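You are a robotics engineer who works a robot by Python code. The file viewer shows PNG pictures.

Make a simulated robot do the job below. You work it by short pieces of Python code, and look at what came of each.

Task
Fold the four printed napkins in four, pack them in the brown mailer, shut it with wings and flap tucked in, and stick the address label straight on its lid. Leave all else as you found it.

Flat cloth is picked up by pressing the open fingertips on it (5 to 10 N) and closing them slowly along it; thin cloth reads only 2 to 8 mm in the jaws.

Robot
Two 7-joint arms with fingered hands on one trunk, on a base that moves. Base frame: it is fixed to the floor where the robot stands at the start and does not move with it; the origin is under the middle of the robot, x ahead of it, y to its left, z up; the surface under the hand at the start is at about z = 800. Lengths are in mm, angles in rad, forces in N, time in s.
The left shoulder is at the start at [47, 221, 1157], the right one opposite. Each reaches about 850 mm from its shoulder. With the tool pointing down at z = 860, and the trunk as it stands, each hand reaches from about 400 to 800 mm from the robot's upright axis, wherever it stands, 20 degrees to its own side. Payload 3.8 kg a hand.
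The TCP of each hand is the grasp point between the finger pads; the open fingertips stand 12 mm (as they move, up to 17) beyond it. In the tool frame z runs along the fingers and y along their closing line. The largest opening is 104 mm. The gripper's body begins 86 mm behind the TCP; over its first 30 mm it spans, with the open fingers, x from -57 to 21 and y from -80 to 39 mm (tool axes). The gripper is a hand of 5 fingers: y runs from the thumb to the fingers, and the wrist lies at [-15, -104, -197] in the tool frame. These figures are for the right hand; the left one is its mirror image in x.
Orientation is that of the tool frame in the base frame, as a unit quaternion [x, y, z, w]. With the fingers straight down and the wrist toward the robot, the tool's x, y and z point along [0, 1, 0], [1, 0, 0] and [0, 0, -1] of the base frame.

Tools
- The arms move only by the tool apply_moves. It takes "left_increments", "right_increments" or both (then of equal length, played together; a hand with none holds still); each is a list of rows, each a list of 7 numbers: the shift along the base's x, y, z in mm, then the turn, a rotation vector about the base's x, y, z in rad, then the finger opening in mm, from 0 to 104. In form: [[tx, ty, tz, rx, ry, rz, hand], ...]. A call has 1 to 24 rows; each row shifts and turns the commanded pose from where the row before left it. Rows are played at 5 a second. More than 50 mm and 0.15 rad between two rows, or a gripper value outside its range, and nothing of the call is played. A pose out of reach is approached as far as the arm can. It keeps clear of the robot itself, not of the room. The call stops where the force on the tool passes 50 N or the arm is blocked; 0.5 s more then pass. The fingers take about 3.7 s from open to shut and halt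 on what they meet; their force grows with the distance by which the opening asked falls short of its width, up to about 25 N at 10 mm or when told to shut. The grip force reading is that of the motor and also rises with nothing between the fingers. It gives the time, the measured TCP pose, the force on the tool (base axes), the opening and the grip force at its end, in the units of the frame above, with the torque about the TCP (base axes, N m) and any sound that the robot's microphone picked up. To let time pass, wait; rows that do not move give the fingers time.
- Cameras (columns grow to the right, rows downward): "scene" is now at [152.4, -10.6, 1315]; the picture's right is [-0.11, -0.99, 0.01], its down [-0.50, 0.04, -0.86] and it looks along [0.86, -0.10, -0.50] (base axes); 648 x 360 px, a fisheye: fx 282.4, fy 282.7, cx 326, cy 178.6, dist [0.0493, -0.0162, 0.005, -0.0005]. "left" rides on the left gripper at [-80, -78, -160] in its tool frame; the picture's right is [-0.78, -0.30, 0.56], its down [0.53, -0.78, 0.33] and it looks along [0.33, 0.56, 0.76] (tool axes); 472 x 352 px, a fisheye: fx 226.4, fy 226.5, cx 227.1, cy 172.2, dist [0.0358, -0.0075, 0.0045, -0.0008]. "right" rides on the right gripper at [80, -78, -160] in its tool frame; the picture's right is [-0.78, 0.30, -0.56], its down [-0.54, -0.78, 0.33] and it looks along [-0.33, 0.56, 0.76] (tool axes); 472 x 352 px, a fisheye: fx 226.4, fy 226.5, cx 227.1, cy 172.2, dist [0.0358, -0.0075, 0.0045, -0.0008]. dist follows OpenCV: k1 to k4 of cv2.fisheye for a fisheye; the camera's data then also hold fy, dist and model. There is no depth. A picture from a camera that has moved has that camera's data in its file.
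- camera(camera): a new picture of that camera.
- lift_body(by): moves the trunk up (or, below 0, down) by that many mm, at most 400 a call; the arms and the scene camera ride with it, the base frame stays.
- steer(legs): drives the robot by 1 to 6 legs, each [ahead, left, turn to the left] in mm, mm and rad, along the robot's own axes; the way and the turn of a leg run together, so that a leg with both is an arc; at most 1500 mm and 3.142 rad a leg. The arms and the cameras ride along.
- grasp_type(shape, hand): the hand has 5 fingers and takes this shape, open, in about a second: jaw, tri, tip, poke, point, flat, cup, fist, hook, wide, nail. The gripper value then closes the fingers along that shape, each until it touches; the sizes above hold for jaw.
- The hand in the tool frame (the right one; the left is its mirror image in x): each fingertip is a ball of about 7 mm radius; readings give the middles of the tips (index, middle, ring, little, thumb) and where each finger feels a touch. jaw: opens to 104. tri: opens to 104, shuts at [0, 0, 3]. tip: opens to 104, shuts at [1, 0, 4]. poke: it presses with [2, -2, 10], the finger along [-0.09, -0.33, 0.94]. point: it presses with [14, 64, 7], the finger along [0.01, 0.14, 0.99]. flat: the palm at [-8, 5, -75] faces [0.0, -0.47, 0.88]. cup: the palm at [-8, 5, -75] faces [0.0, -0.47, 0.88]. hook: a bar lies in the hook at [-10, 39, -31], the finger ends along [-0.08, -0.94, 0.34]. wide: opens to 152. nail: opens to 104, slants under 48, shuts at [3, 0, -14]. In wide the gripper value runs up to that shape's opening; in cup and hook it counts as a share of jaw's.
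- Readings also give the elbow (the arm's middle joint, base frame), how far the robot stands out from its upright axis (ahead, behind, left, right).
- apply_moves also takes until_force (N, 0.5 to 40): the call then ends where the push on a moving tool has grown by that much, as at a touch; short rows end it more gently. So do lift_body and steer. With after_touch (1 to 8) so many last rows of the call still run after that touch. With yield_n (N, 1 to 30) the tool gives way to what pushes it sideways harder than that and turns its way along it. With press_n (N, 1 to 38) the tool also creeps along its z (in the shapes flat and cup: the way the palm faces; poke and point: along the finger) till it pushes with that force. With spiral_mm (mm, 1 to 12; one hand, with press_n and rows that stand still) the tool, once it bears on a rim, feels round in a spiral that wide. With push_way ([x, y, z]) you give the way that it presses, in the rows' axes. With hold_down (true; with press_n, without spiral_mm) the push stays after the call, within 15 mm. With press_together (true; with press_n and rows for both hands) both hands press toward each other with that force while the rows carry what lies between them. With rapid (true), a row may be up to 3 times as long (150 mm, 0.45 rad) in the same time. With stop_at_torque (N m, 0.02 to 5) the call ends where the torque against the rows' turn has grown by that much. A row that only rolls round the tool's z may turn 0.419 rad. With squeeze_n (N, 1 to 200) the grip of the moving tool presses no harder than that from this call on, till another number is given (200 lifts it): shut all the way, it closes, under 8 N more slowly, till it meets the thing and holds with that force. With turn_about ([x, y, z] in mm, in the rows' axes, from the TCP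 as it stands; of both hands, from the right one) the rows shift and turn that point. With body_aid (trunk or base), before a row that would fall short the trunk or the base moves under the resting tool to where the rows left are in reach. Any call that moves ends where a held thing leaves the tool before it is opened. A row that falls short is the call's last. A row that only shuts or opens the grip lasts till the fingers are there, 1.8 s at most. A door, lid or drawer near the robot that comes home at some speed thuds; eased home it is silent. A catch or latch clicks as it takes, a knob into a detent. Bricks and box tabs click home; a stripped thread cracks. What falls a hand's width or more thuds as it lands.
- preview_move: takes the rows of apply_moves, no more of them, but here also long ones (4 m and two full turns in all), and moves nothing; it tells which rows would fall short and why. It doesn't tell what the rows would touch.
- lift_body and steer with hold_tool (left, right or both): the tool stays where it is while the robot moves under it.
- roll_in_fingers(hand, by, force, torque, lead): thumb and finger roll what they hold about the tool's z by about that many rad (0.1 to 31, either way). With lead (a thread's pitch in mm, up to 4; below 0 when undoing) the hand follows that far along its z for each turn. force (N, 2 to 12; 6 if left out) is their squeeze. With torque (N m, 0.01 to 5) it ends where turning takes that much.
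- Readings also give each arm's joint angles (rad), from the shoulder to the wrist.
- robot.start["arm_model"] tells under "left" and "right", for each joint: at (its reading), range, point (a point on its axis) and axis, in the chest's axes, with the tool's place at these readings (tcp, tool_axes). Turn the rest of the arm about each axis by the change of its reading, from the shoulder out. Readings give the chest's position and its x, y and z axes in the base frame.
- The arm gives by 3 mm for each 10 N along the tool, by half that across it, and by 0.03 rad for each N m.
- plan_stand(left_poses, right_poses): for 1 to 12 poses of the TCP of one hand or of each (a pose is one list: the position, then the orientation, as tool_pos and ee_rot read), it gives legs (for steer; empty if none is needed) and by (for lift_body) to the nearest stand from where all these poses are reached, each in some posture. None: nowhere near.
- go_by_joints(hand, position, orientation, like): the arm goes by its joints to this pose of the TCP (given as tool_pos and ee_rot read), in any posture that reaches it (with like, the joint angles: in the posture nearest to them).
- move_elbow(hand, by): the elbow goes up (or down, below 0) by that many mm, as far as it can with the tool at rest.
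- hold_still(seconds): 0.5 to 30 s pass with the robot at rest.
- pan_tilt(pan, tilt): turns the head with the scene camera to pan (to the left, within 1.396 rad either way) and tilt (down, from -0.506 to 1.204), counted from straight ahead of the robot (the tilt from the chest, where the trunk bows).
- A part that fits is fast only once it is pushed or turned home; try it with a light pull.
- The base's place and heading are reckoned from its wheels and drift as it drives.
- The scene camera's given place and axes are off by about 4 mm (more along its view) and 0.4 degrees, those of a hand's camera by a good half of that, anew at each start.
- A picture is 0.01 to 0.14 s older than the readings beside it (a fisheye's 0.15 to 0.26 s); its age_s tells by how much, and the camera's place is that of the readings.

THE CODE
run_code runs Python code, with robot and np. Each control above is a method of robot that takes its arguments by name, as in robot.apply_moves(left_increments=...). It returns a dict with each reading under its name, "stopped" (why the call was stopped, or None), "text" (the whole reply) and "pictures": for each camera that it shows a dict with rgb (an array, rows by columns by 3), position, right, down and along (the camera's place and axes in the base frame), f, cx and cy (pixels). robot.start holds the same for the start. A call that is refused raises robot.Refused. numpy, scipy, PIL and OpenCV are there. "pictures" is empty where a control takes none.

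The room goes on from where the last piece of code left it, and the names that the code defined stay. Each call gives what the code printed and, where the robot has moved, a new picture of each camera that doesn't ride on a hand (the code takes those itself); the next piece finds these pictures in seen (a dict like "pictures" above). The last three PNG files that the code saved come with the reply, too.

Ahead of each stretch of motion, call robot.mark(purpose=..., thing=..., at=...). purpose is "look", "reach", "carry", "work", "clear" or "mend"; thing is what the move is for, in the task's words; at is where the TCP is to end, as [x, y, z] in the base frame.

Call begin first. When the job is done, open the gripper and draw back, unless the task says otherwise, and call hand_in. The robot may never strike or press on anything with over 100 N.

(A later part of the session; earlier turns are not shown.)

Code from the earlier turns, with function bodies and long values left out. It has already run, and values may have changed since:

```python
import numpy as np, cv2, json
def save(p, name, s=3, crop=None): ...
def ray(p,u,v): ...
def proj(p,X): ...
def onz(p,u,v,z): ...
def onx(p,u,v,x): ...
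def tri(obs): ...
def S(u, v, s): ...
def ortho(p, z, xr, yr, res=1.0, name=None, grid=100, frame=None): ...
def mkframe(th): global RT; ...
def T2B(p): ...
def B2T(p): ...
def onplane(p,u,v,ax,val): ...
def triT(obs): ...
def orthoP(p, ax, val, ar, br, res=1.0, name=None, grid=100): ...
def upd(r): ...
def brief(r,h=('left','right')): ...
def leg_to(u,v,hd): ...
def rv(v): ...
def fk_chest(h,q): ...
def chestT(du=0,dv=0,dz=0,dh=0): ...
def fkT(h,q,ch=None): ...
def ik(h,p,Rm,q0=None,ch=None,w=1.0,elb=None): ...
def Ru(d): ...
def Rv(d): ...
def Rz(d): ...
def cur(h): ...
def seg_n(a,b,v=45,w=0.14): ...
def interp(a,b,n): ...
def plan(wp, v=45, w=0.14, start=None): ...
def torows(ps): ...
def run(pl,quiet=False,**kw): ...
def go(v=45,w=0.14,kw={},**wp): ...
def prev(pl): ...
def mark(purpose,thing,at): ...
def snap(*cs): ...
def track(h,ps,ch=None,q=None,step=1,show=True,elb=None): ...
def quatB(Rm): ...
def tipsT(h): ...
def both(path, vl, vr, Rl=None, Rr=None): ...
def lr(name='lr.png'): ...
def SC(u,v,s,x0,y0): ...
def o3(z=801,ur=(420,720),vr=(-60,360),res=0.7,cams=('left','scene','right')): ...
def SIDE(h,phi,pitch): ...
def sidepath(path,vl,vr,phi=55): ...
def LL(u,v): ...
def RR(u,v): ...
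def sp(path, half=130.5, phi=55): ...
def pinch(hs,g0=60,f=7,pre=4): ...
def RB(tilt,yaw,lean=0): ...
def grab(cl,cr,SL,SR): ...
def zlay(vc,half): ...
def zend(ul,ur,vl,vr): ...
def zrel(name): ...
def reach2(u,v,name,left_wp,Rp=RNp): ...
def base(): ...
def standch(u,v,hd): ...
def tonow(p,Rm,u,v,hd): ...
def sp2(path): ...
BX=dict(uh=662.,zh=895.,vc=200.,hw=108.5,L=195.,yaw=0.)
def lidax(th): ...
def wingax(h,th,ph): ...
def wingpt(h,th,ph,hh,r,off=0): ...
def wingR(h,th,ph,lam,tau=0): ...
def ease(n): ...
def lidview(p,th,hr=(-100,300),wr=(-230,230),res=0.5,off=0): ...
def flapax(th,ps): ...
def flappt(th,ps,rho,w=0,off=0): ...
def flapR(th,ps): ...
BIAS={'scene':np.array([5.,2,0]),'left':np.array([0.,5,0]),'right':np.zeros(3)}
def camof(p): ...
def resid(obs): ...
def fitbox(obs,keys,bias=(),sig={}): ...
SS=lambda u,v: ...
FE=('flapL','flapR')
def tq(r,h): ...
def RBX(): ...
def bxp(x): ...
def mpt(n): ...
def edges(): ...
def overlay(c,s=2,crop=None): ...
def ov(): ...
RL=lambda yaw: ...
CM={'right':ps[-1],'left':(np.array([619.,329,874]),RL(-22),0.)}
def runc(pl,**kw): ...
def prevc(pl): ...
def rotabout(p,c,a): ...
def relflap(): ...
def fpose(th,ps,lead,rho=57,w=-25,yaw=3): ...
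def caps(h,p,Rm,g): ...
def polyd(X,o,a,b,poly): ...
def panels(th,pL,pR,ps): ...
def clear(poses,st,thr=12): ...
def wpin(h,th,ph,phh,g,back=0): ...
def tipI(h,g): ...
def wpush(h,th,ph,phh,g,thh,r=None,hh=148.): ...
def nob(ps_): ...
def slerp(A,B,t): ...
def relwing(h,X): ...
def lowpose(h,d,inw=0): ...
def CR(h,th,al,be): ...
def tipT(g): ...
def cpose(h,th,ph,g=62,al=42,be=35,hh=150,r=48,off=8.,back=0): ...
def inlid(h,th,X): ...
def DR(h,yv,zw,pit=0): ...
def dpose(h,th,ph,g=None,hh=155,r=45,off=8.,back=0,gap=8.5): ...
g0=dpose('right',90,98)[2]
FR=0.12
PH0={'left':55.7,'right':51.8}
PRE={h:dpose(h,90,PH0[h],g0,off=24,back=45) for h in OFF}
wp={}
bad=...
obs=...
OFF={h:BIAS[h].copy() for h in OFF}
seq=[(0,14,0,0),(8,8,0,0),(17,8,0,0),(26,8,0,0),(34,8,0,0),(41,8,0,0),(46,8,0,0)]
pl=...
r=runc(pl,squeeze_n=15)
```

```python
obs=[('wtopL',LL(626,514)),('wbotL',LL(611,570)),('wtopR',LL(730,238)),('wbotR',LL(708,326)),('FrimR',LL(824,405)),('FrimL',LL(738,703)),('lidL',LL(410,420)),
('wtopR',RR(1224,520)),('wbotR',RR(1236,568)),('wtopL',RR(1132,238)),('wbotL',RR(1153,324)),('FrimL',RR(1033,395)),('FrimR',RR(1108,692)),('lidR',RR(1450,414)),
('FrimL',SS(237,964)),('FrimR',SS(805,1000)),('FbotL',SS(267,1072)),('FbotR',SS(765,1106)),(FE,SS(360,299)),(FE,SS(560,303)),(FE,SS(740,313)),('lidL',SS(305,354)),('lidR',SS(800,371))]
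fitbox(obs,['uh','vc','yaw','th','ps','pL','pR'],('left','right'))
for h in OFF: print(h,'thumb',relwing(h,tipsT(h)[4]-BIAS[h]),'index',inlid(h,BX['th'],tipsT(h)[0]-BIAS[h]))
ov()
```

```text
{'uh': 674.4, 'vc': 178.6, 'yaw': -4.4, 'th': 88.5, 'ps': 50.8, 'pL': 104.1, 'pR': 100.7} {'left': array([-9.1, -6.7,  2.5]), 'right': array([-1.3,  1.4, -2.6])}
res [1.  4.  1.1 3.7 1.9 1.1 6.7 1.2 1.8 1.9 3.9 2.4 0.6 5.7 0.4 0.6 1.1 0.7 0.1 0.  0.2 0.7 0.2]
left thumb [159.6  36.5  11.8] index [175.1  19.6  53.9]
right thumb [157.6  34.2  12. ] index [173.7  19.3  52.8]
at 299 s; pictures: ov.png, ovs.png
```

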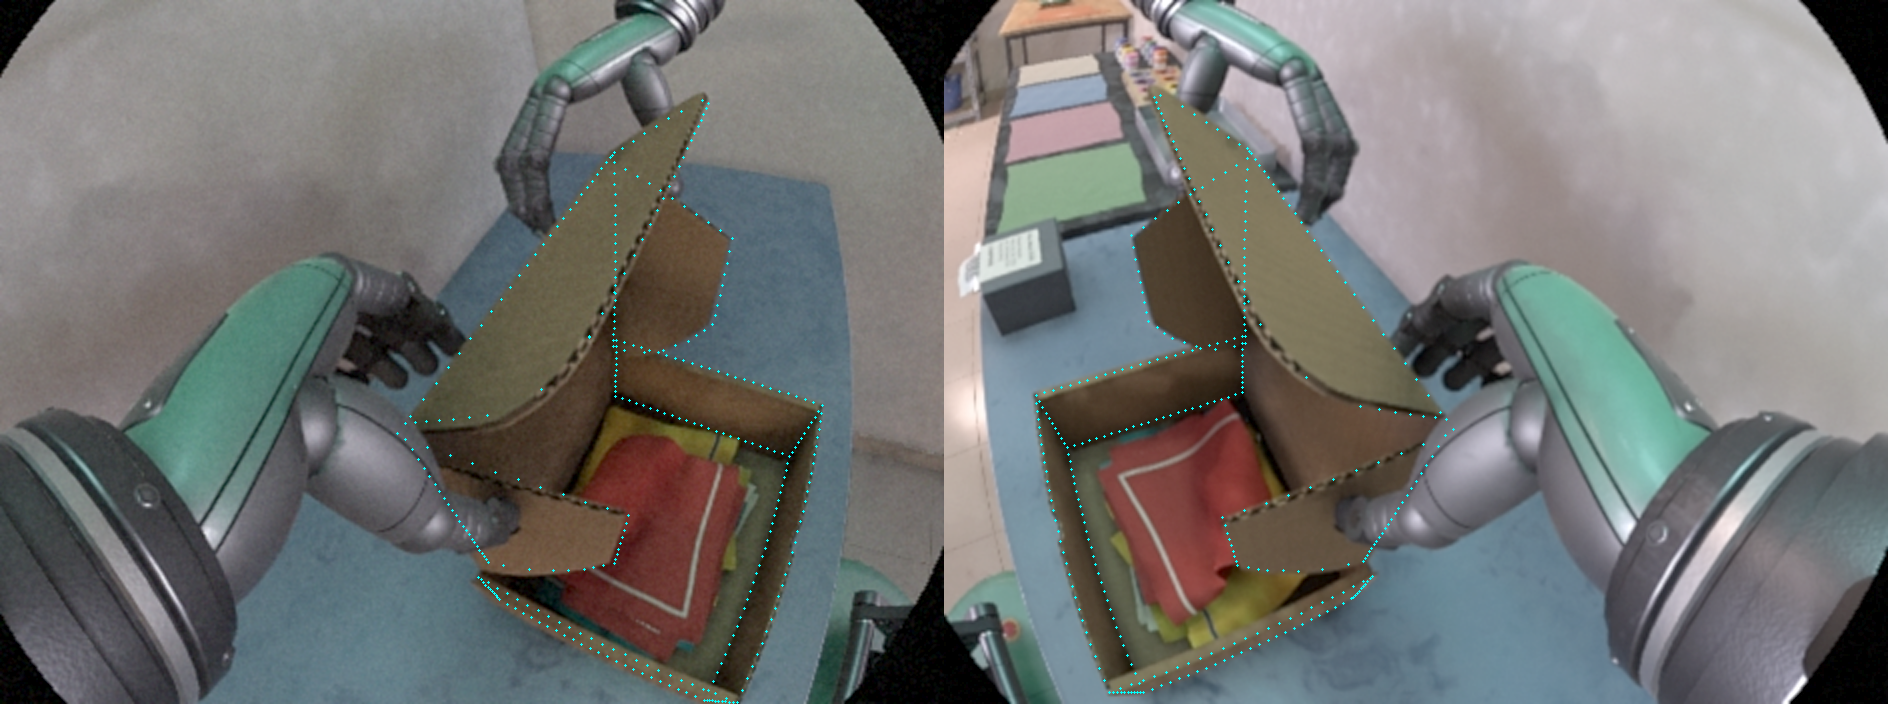

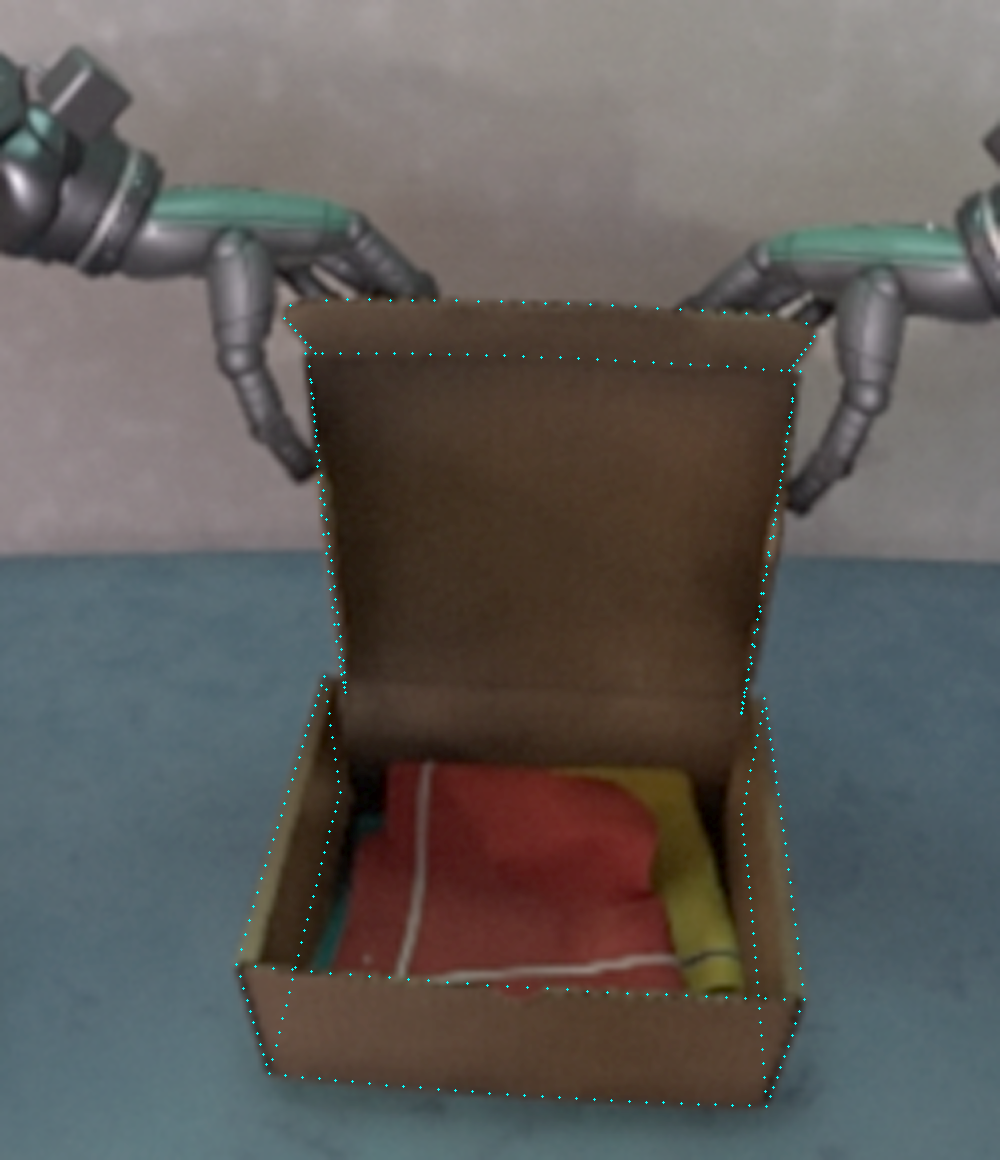

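```python
C0=dict(CM);H0=bxp([0,0,0]);AX=RBX()[:,1];T0=BX['th'];B0=RBX()@(-lidax(T0)[1])
def low2(h,d,gap=8.5,dz=0,out=0,du=0):
    p,Rm,g=C0[h];H=H0+BIAS[h];Q=rv(-AX*np.radians(d));R2_=rv(-AX*np.radians(d*FR))@Rm
    X=H+Q@(p+Rm@tipT(g)-H);b=Q@B0
    g2=(gap-(X-H)@b-(R2_@(tipI(h,0)-tipT(0)))@b)/(R2_[:,1]@b)
    return (X-R2_@tipT(g2)+np.array([du,0,dz])+AX*out*(1 if h=='left' else -1),R2_,float(g2))
pl={h:[low2(h,d,gp,dz) for d,gp,dz in ((0.5,16,-.5),(2,12.5,-1),(5,9.5,-2),(9,8.5,-2),(13,8.5,-2),(18,8.5,-2),(22,8.5,-2))] for h in OFF}
print([(p[0],round(p[2])) for p in pl['right']]);r=prevc(pl)
if 'every row is in reach' in r['text']:
    mark('work','lid',low2('left',60)[0]);r=runc(pl)
    for h in OFF: print(r.get(h+'_touch'),r[h+'_fingertips'][0],r[h+'_fingertips'][4])
    BX.update(th=T0-22)
snap();ov()
```

```text
[(array([ 653.1,   91.3, 1056.4]), 62), (array([ 646.9,   90.1, 1054.3]), 57), (array([ 637. ,   89.4, 1050.4]), 52), (array([ 625.6,   89.6, 1046.3]), 50), (array([ 615.1,   90.3, 1041.6]), 50), (array([ 602.7,   91.2, 1034.7]), 50), (array([ 593.3,   92. , 1028.6]), 50)]
7 rows: every row is in reach
left fingertips at the last pose, as now bent (base frame): [[666.0, -5.0, 1042.0], [681.0, 0.0, 1036.0], [697.0, 6.0, 1033.0], [713.0, 13.0, 1040.0], [639.0, 69.0, 1022.0]]
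right fingertips at the last pose, as now bent (base frame): [[621.0, -112.0, 1036.0], [628.0, -127.0, 1031.0], [634.0, -143.0, 1028.0], [639.0, -160.0, 1034.0], [549.0, -140.0, 1017.0]]
t=301.7 stopped=None
 left T[ 598.6  270.5 1035.4] F[-0.3  2.9  1.7] w=46.8 gf=0.9 elbowT[ 294.1  627.5 1196.1]
 right T[ 593.2   92.1 1030.1] F[ 0.9 -2.5  1.3] w=48.9 gf=0.1 elbowT[ 265.4 -254.9 1204.1]
[[-9.5, 27.2, 7.5], None, None, None, [-2.1, -25.5, 3.3]] [-6.5, 31.4, 4.2] [1.5, -32.1, 3.3]
[[9.4, 26.6, 7.1], None, None, None, [0.4, -28.0, 4.9]] [6.1, 31.4, 3.5] [-2.0, -33.5, 3.0]
at 302 s; pictures: scene, ov.png, ovs.png
```

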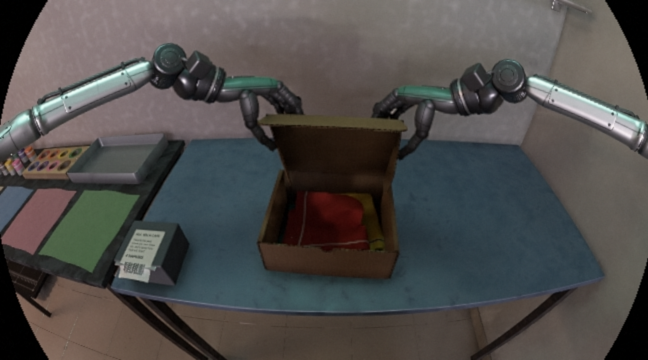

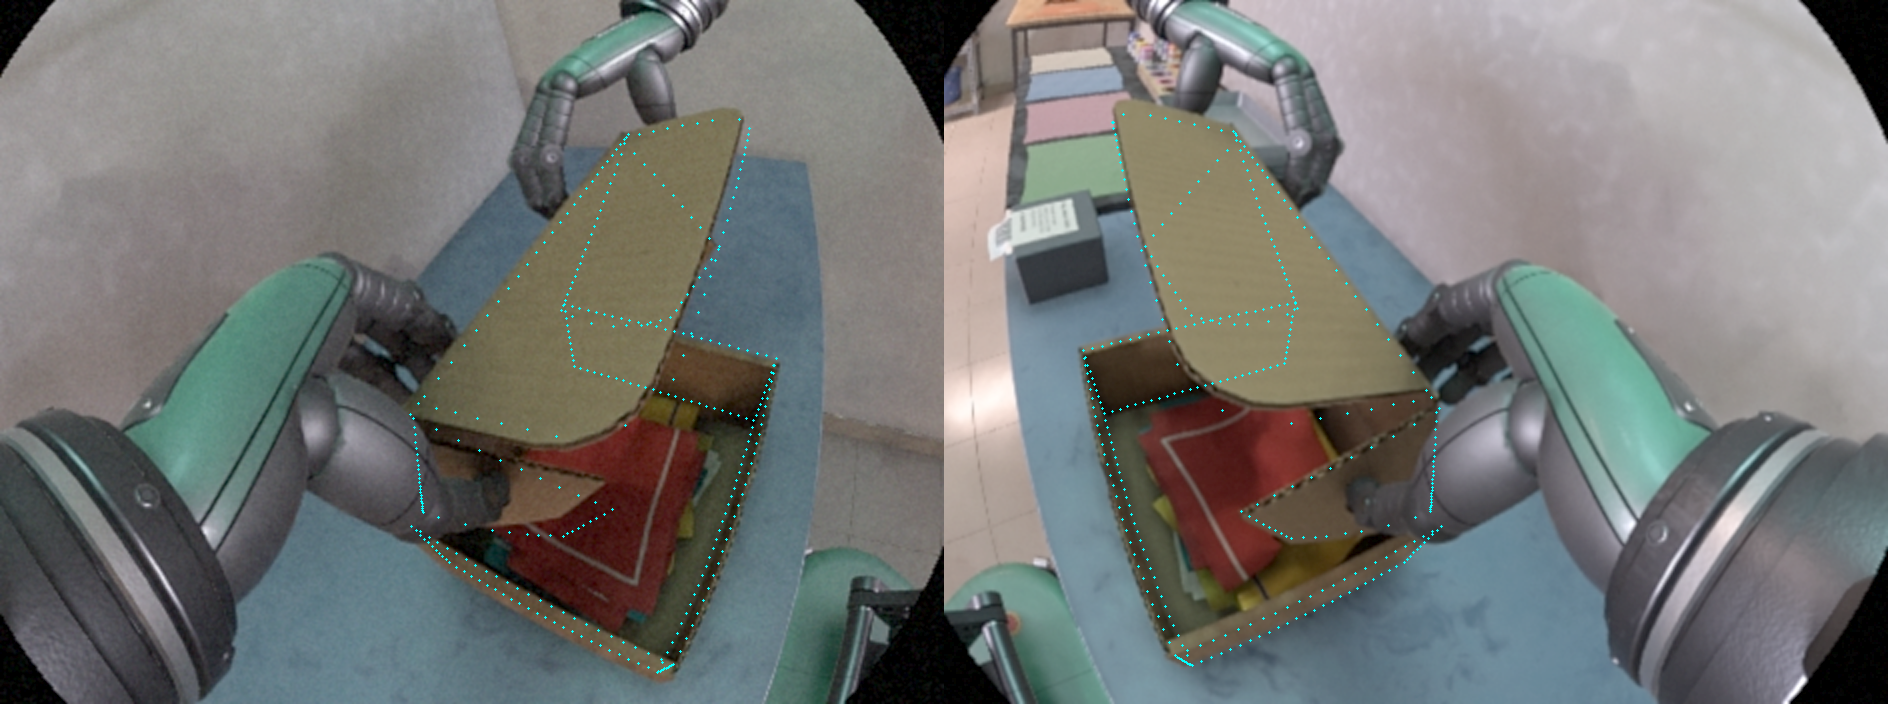

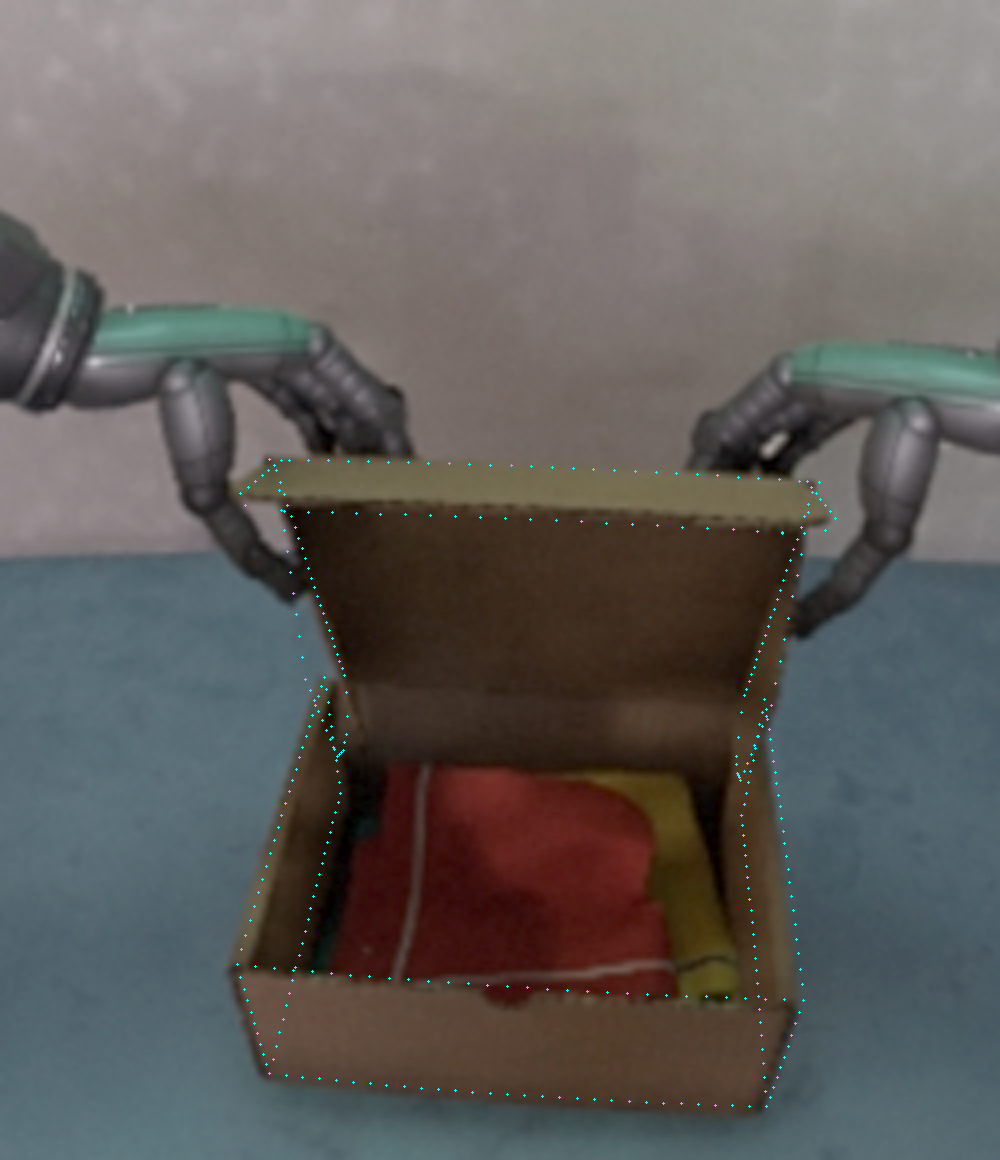

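```python
DS=(26,31,36,41,46,51,55,57)
pl={h:[low2(h,d,8.5,-2+min(1.5,i*.5),out=(min(3,1+i) if h=='left' else 0),du=-2*min(1,i/2)) for i,d in enumerate(DS)] for h in OFF}
print([(p[0],round(p[2])) for p in pl['right']]);r=prevc(pl)
if 'every row is in reach' in r['text']:
    r=runc(pl,until_force=12) if False else runc(pl)
    for h in OFF: print(r.get(h+'_touch'),r[h+'_fingertips'][0],r[h+'_fingertips'][4],np.round(r[h+'_joint angles'],2))
    BX.update(th=T0-57,uh=BX['uh']-2,vc=BX['vc']+2)
snap();ov()
```

```text
[(array([ 584.4,   92.8, 1021.8]), 50), (array([ 573.2,   93.8, 1013. ]), 51), (array([ 563. ,   94.9, 1003.3]), 52), (array([554.9,  96.1, 993. ]), 54), (array([548.1,  97.3, 981.5]), 56), (array([542.5,  98.6, 969.5]), 58), (array([539. ,  99.8, 959.6]), 61), (array([537.5, 100.4, 954.6]), 62)]
8 rows: every row is in reach
left fingertips at the last pose, as now bent (base frame): [[612.0, 26.0, 966.0], [627.0, 30.0, 961.0], [642.0, 41.0, 958.0], [658.0, 48.0, 966.0], [594.0, 84.0, 947.0]]
right fingertips at the last pose, as now bent (base frame): [[565.0, -86.0, 962.0], [572.0, -101.0, 957.0], [577.0, -117.0, 955.0], [581.0, -134.0, 962.0], [509.0, -112.0, 942.0]]
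t=303.9 stopped=None
 left T[544.  273.2 959.4] F[ 0.   2.7 -0.9] w=67.1 gf=0.0 elbowT[ 261.1  657.9 1174. ]
 right T[537.9 100.3 955.8] F[ 1.4 -2.9  2.1] w=63.7 gf=0.0 elbowT[ 238.6 -276.1 1186.9]
[None, None, None, None, [-3.9, -36.6, 3.7]] [-6.1, 39.1, 3.9] [-0.1, -41.6, 2.7] [ 1.9  1.1 -1.9  1.9  2.1 -0.4 -0.2]
[[7.6, 35.9, 7.9], [-7.1, 38.5, 12.0], None, None, [3.9, -36.7, 4.3]] [6.6, 40.3, 3.6] [-0.2, -42.3, 3.1] [ 2.   1.1 -2.1  2.   1.9 -0.3  0. ]
at 304 s; pictures: scene, ov.png, ovs.png
```

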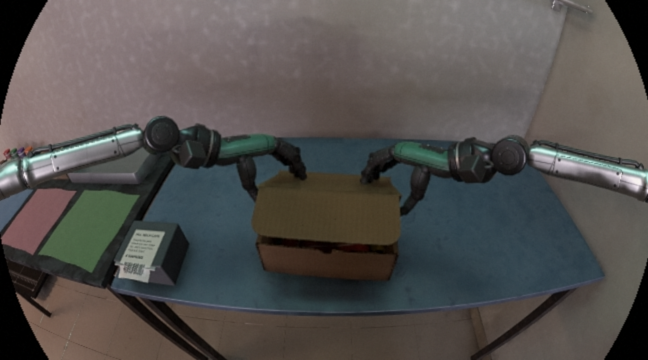

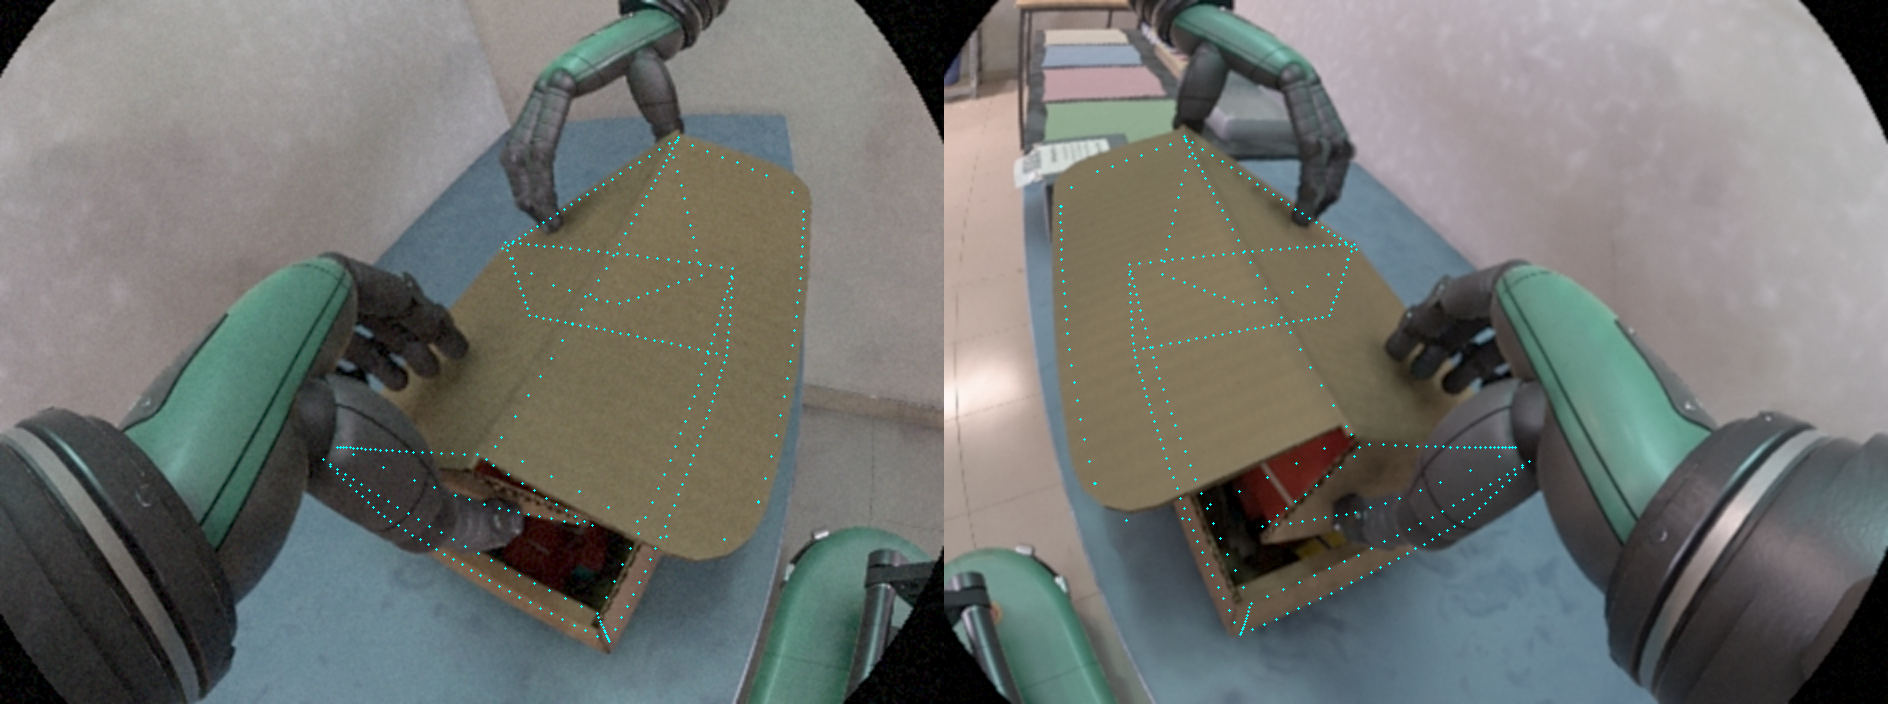

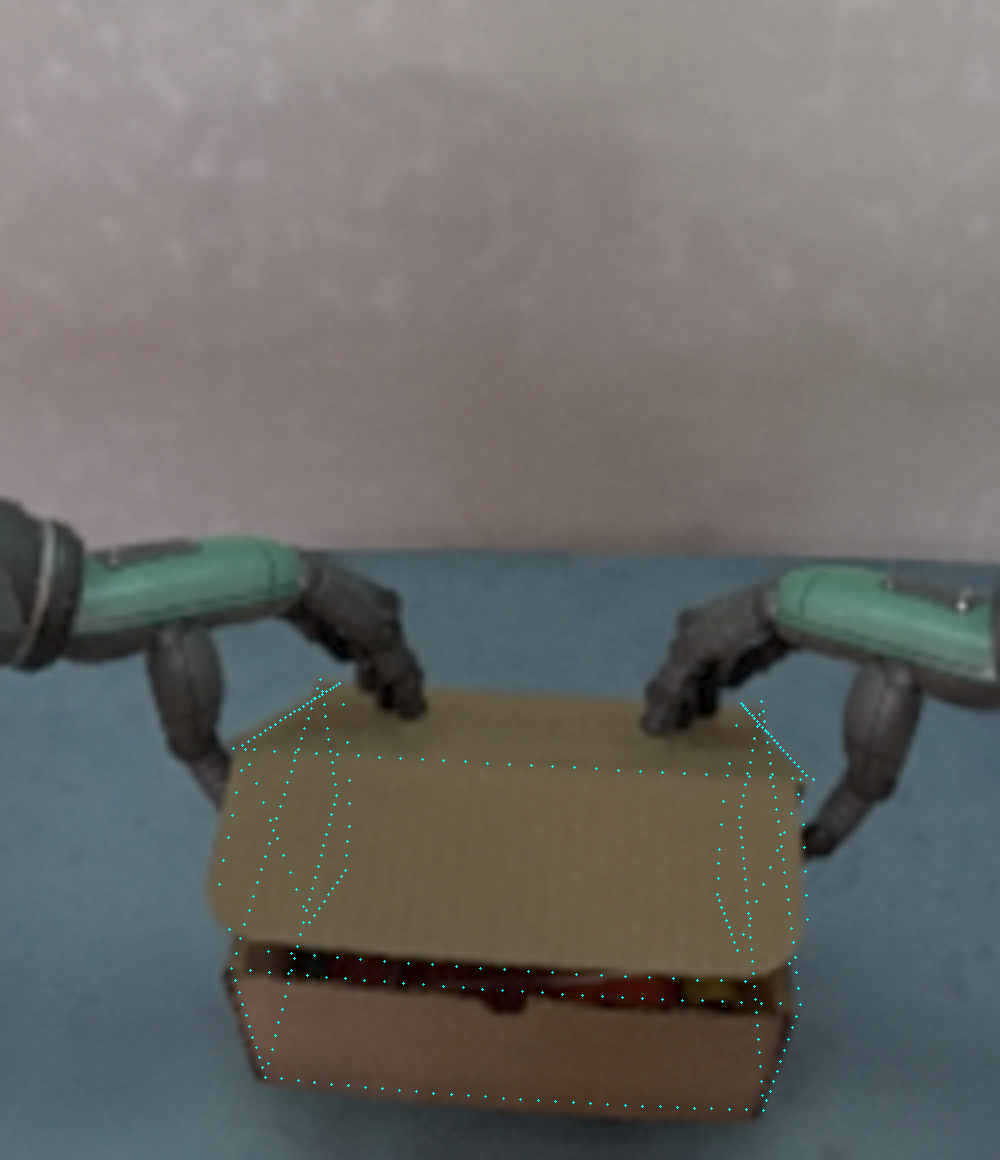

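```python
obs=[('lidL',LL(474,464)),('lidR',LL(680,131)),('FbotL',LL(610,653)),(FE,LL(765,520)),(FE,LL(800,380)),(FE,LL(810,230)),
('lidR',RR(1354,437)),('lidL',RR(1184,127)),('FbotR',RR(1237,637)),(FE,RR(1075,470)),(FE,RR(1056,330)),(FE,RR(1055,210)),('wtopR',RR(1260,544)),
('FrimL',SS(226,973)),('FrimR',SS(793,1016)),('FbotL',SS(259,1079)),('FbotR',SS(757,1119)),('lidL',SS(233,745)),('lidR',SS(805,780)),(FE,SS(300,944)),(FE,SS(500,960)),(FE,SS(720,976))]
fitbox(obs,['uh','vc','yaw','th','ps','pR'],('left','right'))
for h in OFF: print(h,'thumb',inlid(h,BX['th'],tipsT(h)[4]-BIAS[h]),'fingers',[inlid(h,BX['th'],x-BIAS[h]) for x in tipsT(h)[:3]])
ov()
```

```text
{'uh': 668.6, 'vc': 181.6, 'yaw': -5.0, 'th': 32.6, 'ps': 48.1, 'pR': 94.5} {'left': array([-9.3, -3.6,  4.8]), 'right': array([-1.2, -0.7, -0.2])}
res [0.3 0.6 1.8 0.3 0.5 1.4 1.2 0.5 2.3 0.2 0.2 0.5 0.8 0.7 1.5 0.8 0.7 2.8 2.  0.6 0.8 0.3]
left thumb [155.3 -42.1   1.8] fingers [array([122. ,   7.2,  56.7]), array([109.3,   8.4,  45.7]), array([98. , 14.1, 33.9])]
right thumb [154.  -40.4  -6.7] fingers [array([123.1,   9.1,  52.1]), array([109.8,  10.3,  40.7]), array([99. , 14.8, 27.9])]
at 304 s; pictures: ov.png, ovs.png
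```

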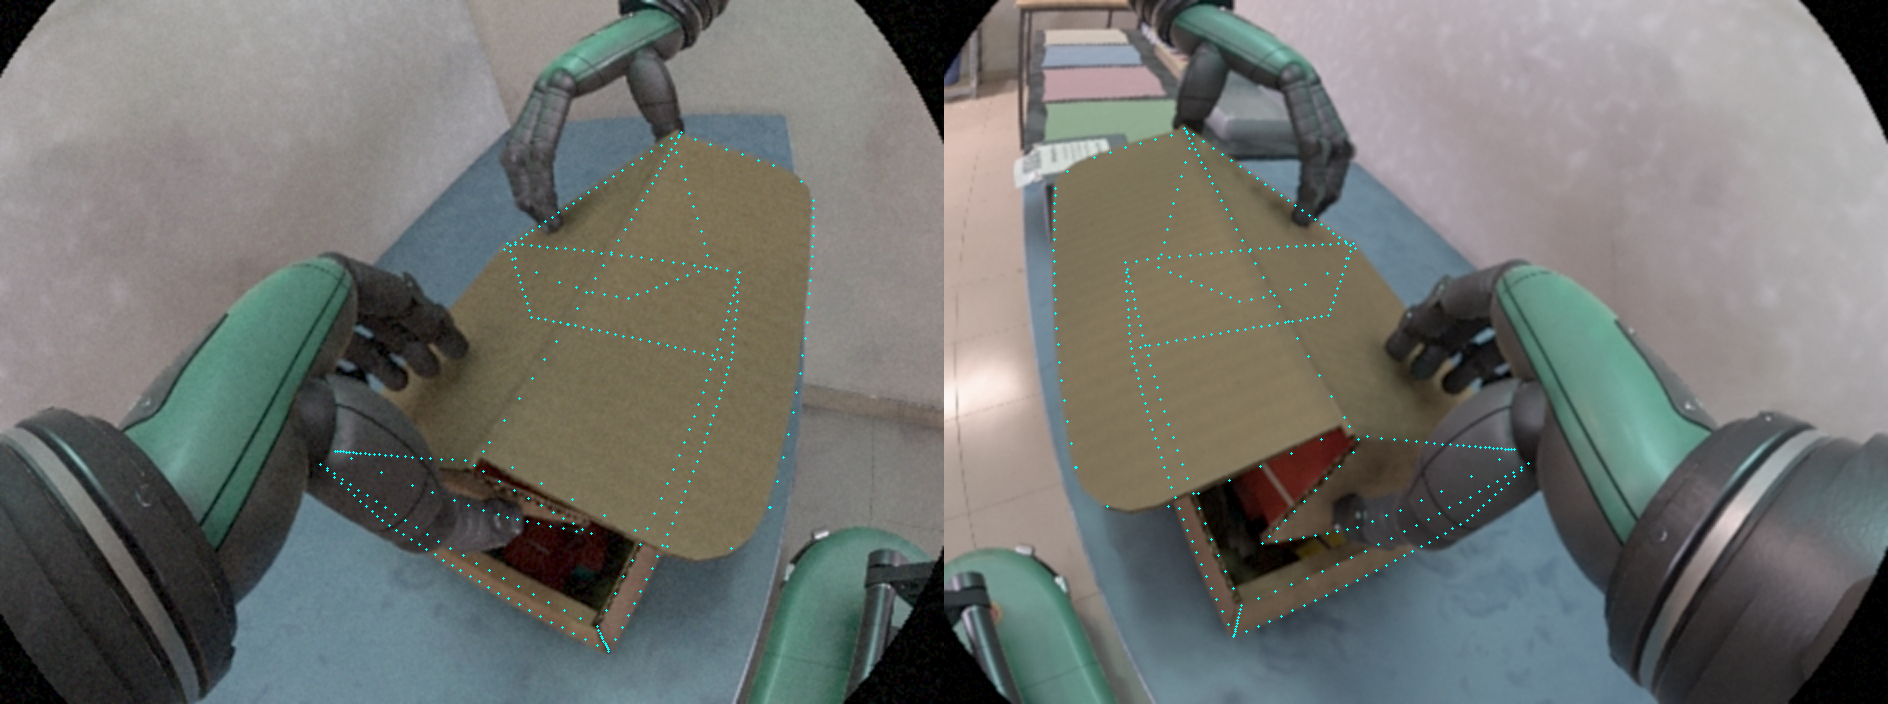

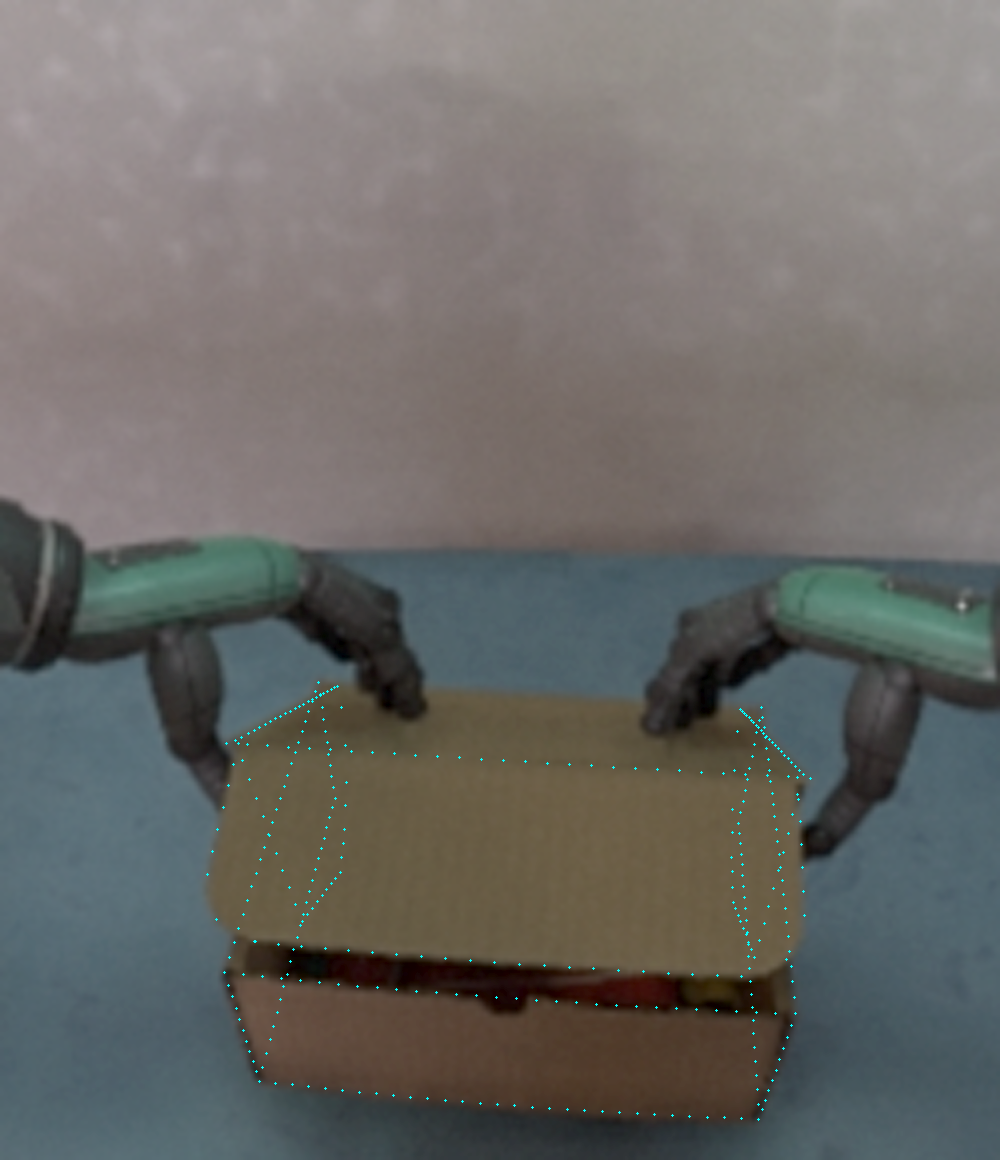

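```python
OFF={h:BIAS[h].copy() for h in OFF};T1=BX['th']
def lidpt(th,hh,w,b):
    e1,n=lidax(th);return bxp(hh*e1-b*n+np.array([0,w,0.]))
def gpose(th,ps,rho=45,xf=36,w=10,off=9.,b=10.):
    T=flappt(th,ps,rho,w,off);I=lidpt(th,BX['L']-xf,w,b);d=I-T;x=RBX()[:,1];L_=np.linalg.norm(d)
    y=rv(x*(-2/L_))@(d/L_);Rm=np.stack([x,y,np.cross(x,y)],1);g=L_-14.1
    return (T-Rm@tipT(g)+OFF['right'],Rm,float(g))
pLc,RLc,gL=CM['left'];pRc,RRc,gR=CM['right'];AX=RBX()[:,1]
G0=gpose(T1,48,off=14,b=12);Gup=(G0[0]+[0,-8,32],G0[1],G0[2])
L1=(pLc+AX*15+[0,0,-2],RLc,gL)
wp={'left':[(*L1,2),L1,L1,L1],'right':[(pRc-AX*15+[0,0,1],RRc,gR,2),(pRc+[-12,-12,62],slerp(RRc,G0[1],.3),gR+2),Gup,(*G0,2)]}
plA=plan(wp,v=32,start=CM)
for i in range(len(plA['left'])): print(i,plA['right'][i][0],clear(nob({h:plA[h][i] for h in plA}),(T1,90,90,48),8))
r=prev(plA);track('right',plA['right'],step=2)
# left hand to the rear corner
RLb=Rz(-12)@RLc;gB=98
def backpose(du,dz,w=42): return (bxp([10.5+du,w,dz])-RLb@tipI('left',gB)+OFF['left'],RLb,gB)
wp={'left':[(L1[0]+[22,3,8],slerp(RLc,RLb,.3),74,2),(*backpose(-25,42)[:2],90),backpose(14,14),backpose(6,-22),backpose(0,-22)],'right':[G0]*5}
plB=plan(wp,v=28,start={'left':L1,'right':G0})
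for i in range(len(plB['left'])): print(i,plB['left'][i][0],clear(nob({h:plB[h][i] for h in plB}),(T1,90,90,48),10))
track('left',plB['left'],step=3)
q=track('right',plA['right'],show=False)
for t,a in ((T1,60),(T1,80),(31,100),(29,108),(24,108),(19,108)):
    g=gpose(t,a);q,e,er,pts=ik('right',g[0],g[1],q);print(t,a,g[0],round(g[2]),np.round(q[3:],1),clear(nob({'left':backpose(0,-22),'right':g}),(t,90,90,a),6))
```

```text
0 [537.5 100.4 954.6] l-lid:thu 5,ind -2,mid -0,rin 5 | l-wingL:thu -9 | r-lid:ind -2,mid 0,rin 6 | r-wingR:thu -4 | hands index/index 101
1 [536.9  92.9 955.1] l-lid:ind -3,mid -1,rin 4 | l-wingL:thu -4 | r-lid:ind -2,mid 0,rin 6 | r-wingR:thu 4 | hands index/index 116
2 [536.2  85.4 955.6] l-lid:ind -4,mid -2,rin 3 | l-wingL:thu 3 | r-lid:ind -1,mid 1,rin 7 | hands index/index 131
3 [532.7  86.4 975.9] l-lid:ind -4,mid -2,rin 3 | l-wingL:thu 3 | hands index/index 133
4 [529.1  87.4 996.2] l-lid:ind -4,mid -2,rin 3 | l-wingL:thu 3 | r-wingR:thu 7 | hands index/index 136
5 [ 525.5   88.4 1016.6] l-lid:ind -4,mid -2,rin 3 | l-wingL:thu 3 | r-lid:thu 7 | hands index/index 141
6 [ 520.1  110.2 1019.3] l-lid:ind -4,mid -2,rin 3 | l-wingL:thu 3 | hands index/index 123
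7 [ 514.6  132.1 1021.9] l-lid:ind -4,mid -2,rin 3 | l-wingL:thu 3 | hands index/index 107
8 [ 509.1  153.9 1024.6] l-lid:ind -4,mid -2,rin 3 | l-wingL:thu 3 | hands index/index 92
9 [ 503.6  175.8 1027.3] l-lid:ind -4,mid -2,rin 3 | l-wingL:thu 3 | hands index/index 78
10 [ 498.1  197.6 1030. ] l-lid:ind -4,mid -2,rin 3 | l-wingL:thu 3 | hands index/index 66
11 [ 498.1  201.6 1014. ] l-lid:ind -4,mid -2,rin 3 | l-wingL:thu 3 | hands index/index 58
12 [498.1 205.6 998. ] l-lid:ind -4,mid -2,rin 3 | l-wingL:thu 3 | r-lid:ind 4,mid 4 | r-flap:thu 5 | hands index/index 51
12 rows: every row is in reach
left fingertips at the last pose, as now bent (base frame): [[621.0, 32.0, 966.0], [637.0, 37.0, 961.0], [653.0, 43.0, 960.0], [668.0, 50.0, 966.0], [596.0, 104.0, 943.0]]
right fingertips at the last pose, as now bent (base frame): [[576.0, -1.0, 990.0], [568.0, -16.0, 990.0], [560.0, -31.0, 994.0], [557.0, -45.0, 1006.0], [503.0, 29.0, 1000.0]]
0 [537.5 100.4 954.6] q [2.03, 1.12, -2.1, 2.03, 1.91, -0.33, 0.01] e 0.0 0.00 elb [ 239.1 -276.1 1186.4] wr [ 467.2  -55.1 1099.3]
2 [536.2  85.4 955.6] q [2.01, 1.17, -2.07, 2.03, 1.96, -0.37, -0.07] e 0.0 0.00 elb [ 227.9 -283.  1180.6] wr [ 465.9  -70.1 1100.3]
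4 [529.1  87.4 996.2] q [2.21, 1.15, -2.12, 2.13, 1.57, -0.53, 0.54] e 0.0 0.00 elb [ 223.6 -280.7 1208.9] wr [ 445.4  -42.7 1157.9]
6 [ 520.1  110.2 1019.3] q [2.32, 1.01, -2.09, 2.18, 1.38, -0.76, 1.02] e 0.0 0.00 elb [ 246.5 -257.1 1243.5] wr [ 427.1   14.6 1198.9]
8 [ 509.1  153.9 1024.6] q [2.36, 0.71, -2.03, 2.13, 1.39, -1.01, 1.4] e 0.0 0.00 elb [ 289.3 -194.7 1288.8] wr [ 415.2  101.9 1220.9]
10 [ 498.1  197.6 1030. ] q [2.38, 0.41, -1.98, 1.96, 1.55, -1.24, 1.61] e 0.0 0.00 elb [ 317.9 -114.4 1318.6] wr [ 414.   189.8 1237.2]
12 [498.1 205.6 998. ] q [2.33, 0.36, -2.01, 1.97, 1.49, -1.21, 1.68] e 0.0 0.00 elb [ 328.8 -102.9 1308.9] wr [ 414.   197.8 1205.2]
0 [544.5 287.6 956.6] l-lid:ind -4,mid -2,rin 3 | l-wingL:thu 3 | r-lid:ind 4,mid 4,rin 8 | r-flap:thu 5 | hands index/index 51
1 [555.5 289.1 960.6] l-lid:ind 6,mid 8 | l-wingL:thu 8 | r-lid:ind 4,mid 4,rin 8 | r-flap:thu 5 | hands index/index 55
2 [566.5 290.6 964.6] r-lid:ind 4,mid 4,rin 8 | r-flap:thu 5 | hands index/index 60
3 [586.  283.7 951.4] r-lid:ind 4,mid 4,rin 8 | r-flap:thu 5 | hands index/index 72
4 [605.6 276.9 938.3] l-wingL:thu 9 | r-lid:ind 4,mid 4,rin 8 | r-flap:thu 5 | hands index/index 85
5 [625.1 270.  925.1] l-wallL:thu 3 | l-wingL:thu 8 | r-lid:ind 4,mid 4,rin 8 | r-flap:thu 5 | hands index/index 101
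6 [644.5 268.3 911.1] l-wallL:thu -1 | l-wingL:thu 9 | r-lid:ind 4,mid 4,rin 8 | r-flap:thu 5 | hands palm/index 119
7 [664.  266.6 897.1] l-wallL:thu 0 | r-lid:ind 4,mid 4,rin 8 | r-flap:thu 5 | hands cam/index 129
8 [660.  266.9 879.1] l-wallL:thu 0 | r-lid:ind 4,mid 4,rin 8 | r-flap:thu 5 | hands cam/index 129
9 [656.  267.3 861.1] l-back:ind 8 | l-wallL:thu 0 | r-lid:ind 4,mid 4,rin 8 | r-flap:thu 5 | hands cam/index 130
10 [650.  267.8 861.1] l-lid:ind 7 | l-back:ind 2 | l-wallL:thu 0 | r-lid:ind 4,mid 4,rin 8 | r-flap:thu 5 | hands cam/index 129
0 [544.5 287.6 956.6] q [1.86, 1.09, -1.91, 1.92, 2.15, -0.46, -0.31] e 0.0 0.00 elb [ 251.9  664.3 1169. ] wr [ 493.2  451.  1100.6]
3 [586.  283.7 951.4] q [1.72, 0.94, -1.76, 1.65, 2.35, -0.63, -0.6] e 0.0 0.00 elb [ 287.5  637.7 1151.9] wr [ 553.3  451.8 1095.5]
6 [644.5 268.3 911.1] q [1.57, 0.67, -1.65, 1.2, 2.47, -0.82, -0.87] e 0.0 0.00 elb [ 336.6  577.5 1118.4] wr [ 628.4  438.7 1055.2]
9 [656.  267.3 861.1] q [1.47, 0.59, -1.62, 1.04, 2.5, -0.83, -1.0] e 0.0 0.00 elb [ 344.5  555.2 1091.2] wr [ 639.9  437.7 1005.2]
10 [650.  267.8 861.1] q [1.47, 0.61, -1.63, 1.09, 2.5, -0.81, -0.99] e 0.0 0.00 elb [ 341.2  561.6 1092.2] wr [ 633.9  438.2 1005.2]
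32.64850280167132 60 [498.6 205.6 990.1] 66 [ 2.1  1.3 -1.2  1.9] l-back:ind 2 | l-wallL:thu 0 | r-lid:ind 2,mid 2,rin 6 | r-flap:thu 0 | hands cam/index 130
32.64850280167132 80 [501.4 205.3 983. ] 60 [ 2.2  1.1 -1.3  2.1] l-back:ind 2 | l-wallL:thu 0 | r-lid:ind 2,mid 2,rin 6 | r-flap:thu 0 | hands cam/index 130
31 100 [504.1 205.1 972.6] 53 [ 2.2  0.8 -1.5  2.3] l-back:ind 2 | l-wallL:thu 0 | r-lid:ind 2,mid 2,rin 5 | r-flap:thu 0 | hands cam/index 131
29 108 [504.  205.1 965.3] 49 [ 2.2  0.7 -1.6  2.4] l-back:ind 2 | l-wallL:thu 0 | r-lid:ind 2,mid 2,rin 5 | r-flap:thu 0 | hands cam/index 132
24 108 [498.2 205.6 950.6] 49 [ 2.2  0.6 -1.7  2.5] l-back:ind 2 | l-wallL:thu 0 | r-lid:ind 2,mid 2,rin 5 | r-flap:thu 0 | hands cam/index 134
19 108 [493.8 206.  935.5] 49 [ 2.2  0.6 -1.8  2.6] l-back:ind 2 | l-wallL:thu 0 | r-lid:ind 2,mid 2,rin 5 | r-flap:thu 0 | hands cam/index 137
at 304 s; pictures: scene
```

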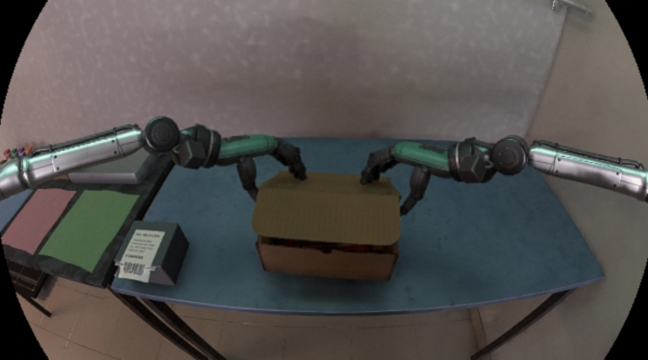

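```python
WR=20
G0=gpose(T1,48,off=13,b=11,w=WR);Gup=(G0[0]+[0,-14,30],G0[1],G0[2])
wp={'left':[(*L1,2),L1,L1,L1],'right':[(pRc-AX*16+[0,0,1],RRc,gR,2),(pRc+[-12,-20,62],slerp(RRc,G0[1],.3),gR+2),Gup,(*G0,2)]}
plA=plan(wp,v=32,start=CM);r=prev(plA)
if 'every row is in reach' in r['text']:
    mark('reach','flap',G0[0]);r=runc({h:plA[h][1:] for h in plA})
    for h in OFF: print(r.get(h+'_touch'))
    BX.update(pL=89,pR=89);snap();ov()
```

```text
12 rows: every row is in reach
left fingertips at the last pose, as now bent (base frame): [[621.0, 32.0, 966.0], [637.0, 37.0, 961.0], [653.0, 43.0, 960.0], [668.0, 50.0, 966.0], [596.0, 104.0, 943.0]]
right fingertips at the last pose, as now bent (base frame): [[580.0, 8.0, 989.0], [573.0, -8.0, 989.0], [565.0, -23.0, 993.0], [561.0, -37.0, 1005.0], [507.0, 37.0, 999.0]]
t=307.2 stopped=None
 left T[545.1 288.2 957.3] F[ 0.3 -0.1  0.6] w=62.7 gf=0.0 elbowT[ 252.9  664.4 1169. ]
 right T[499.1 215.7 998. ] F[-0.3 -0.3  0.5] w=69.7 gf=0.1 elbowT[ 327.3  -88.2 1317. ]
[[-6.4, 35.1, 8.2], None, None, None, None]
[None, None, None, None, [-0.2, -40.0, 10.1]]
at 307 s; pictures: scene, ov.png, ovs.png
```

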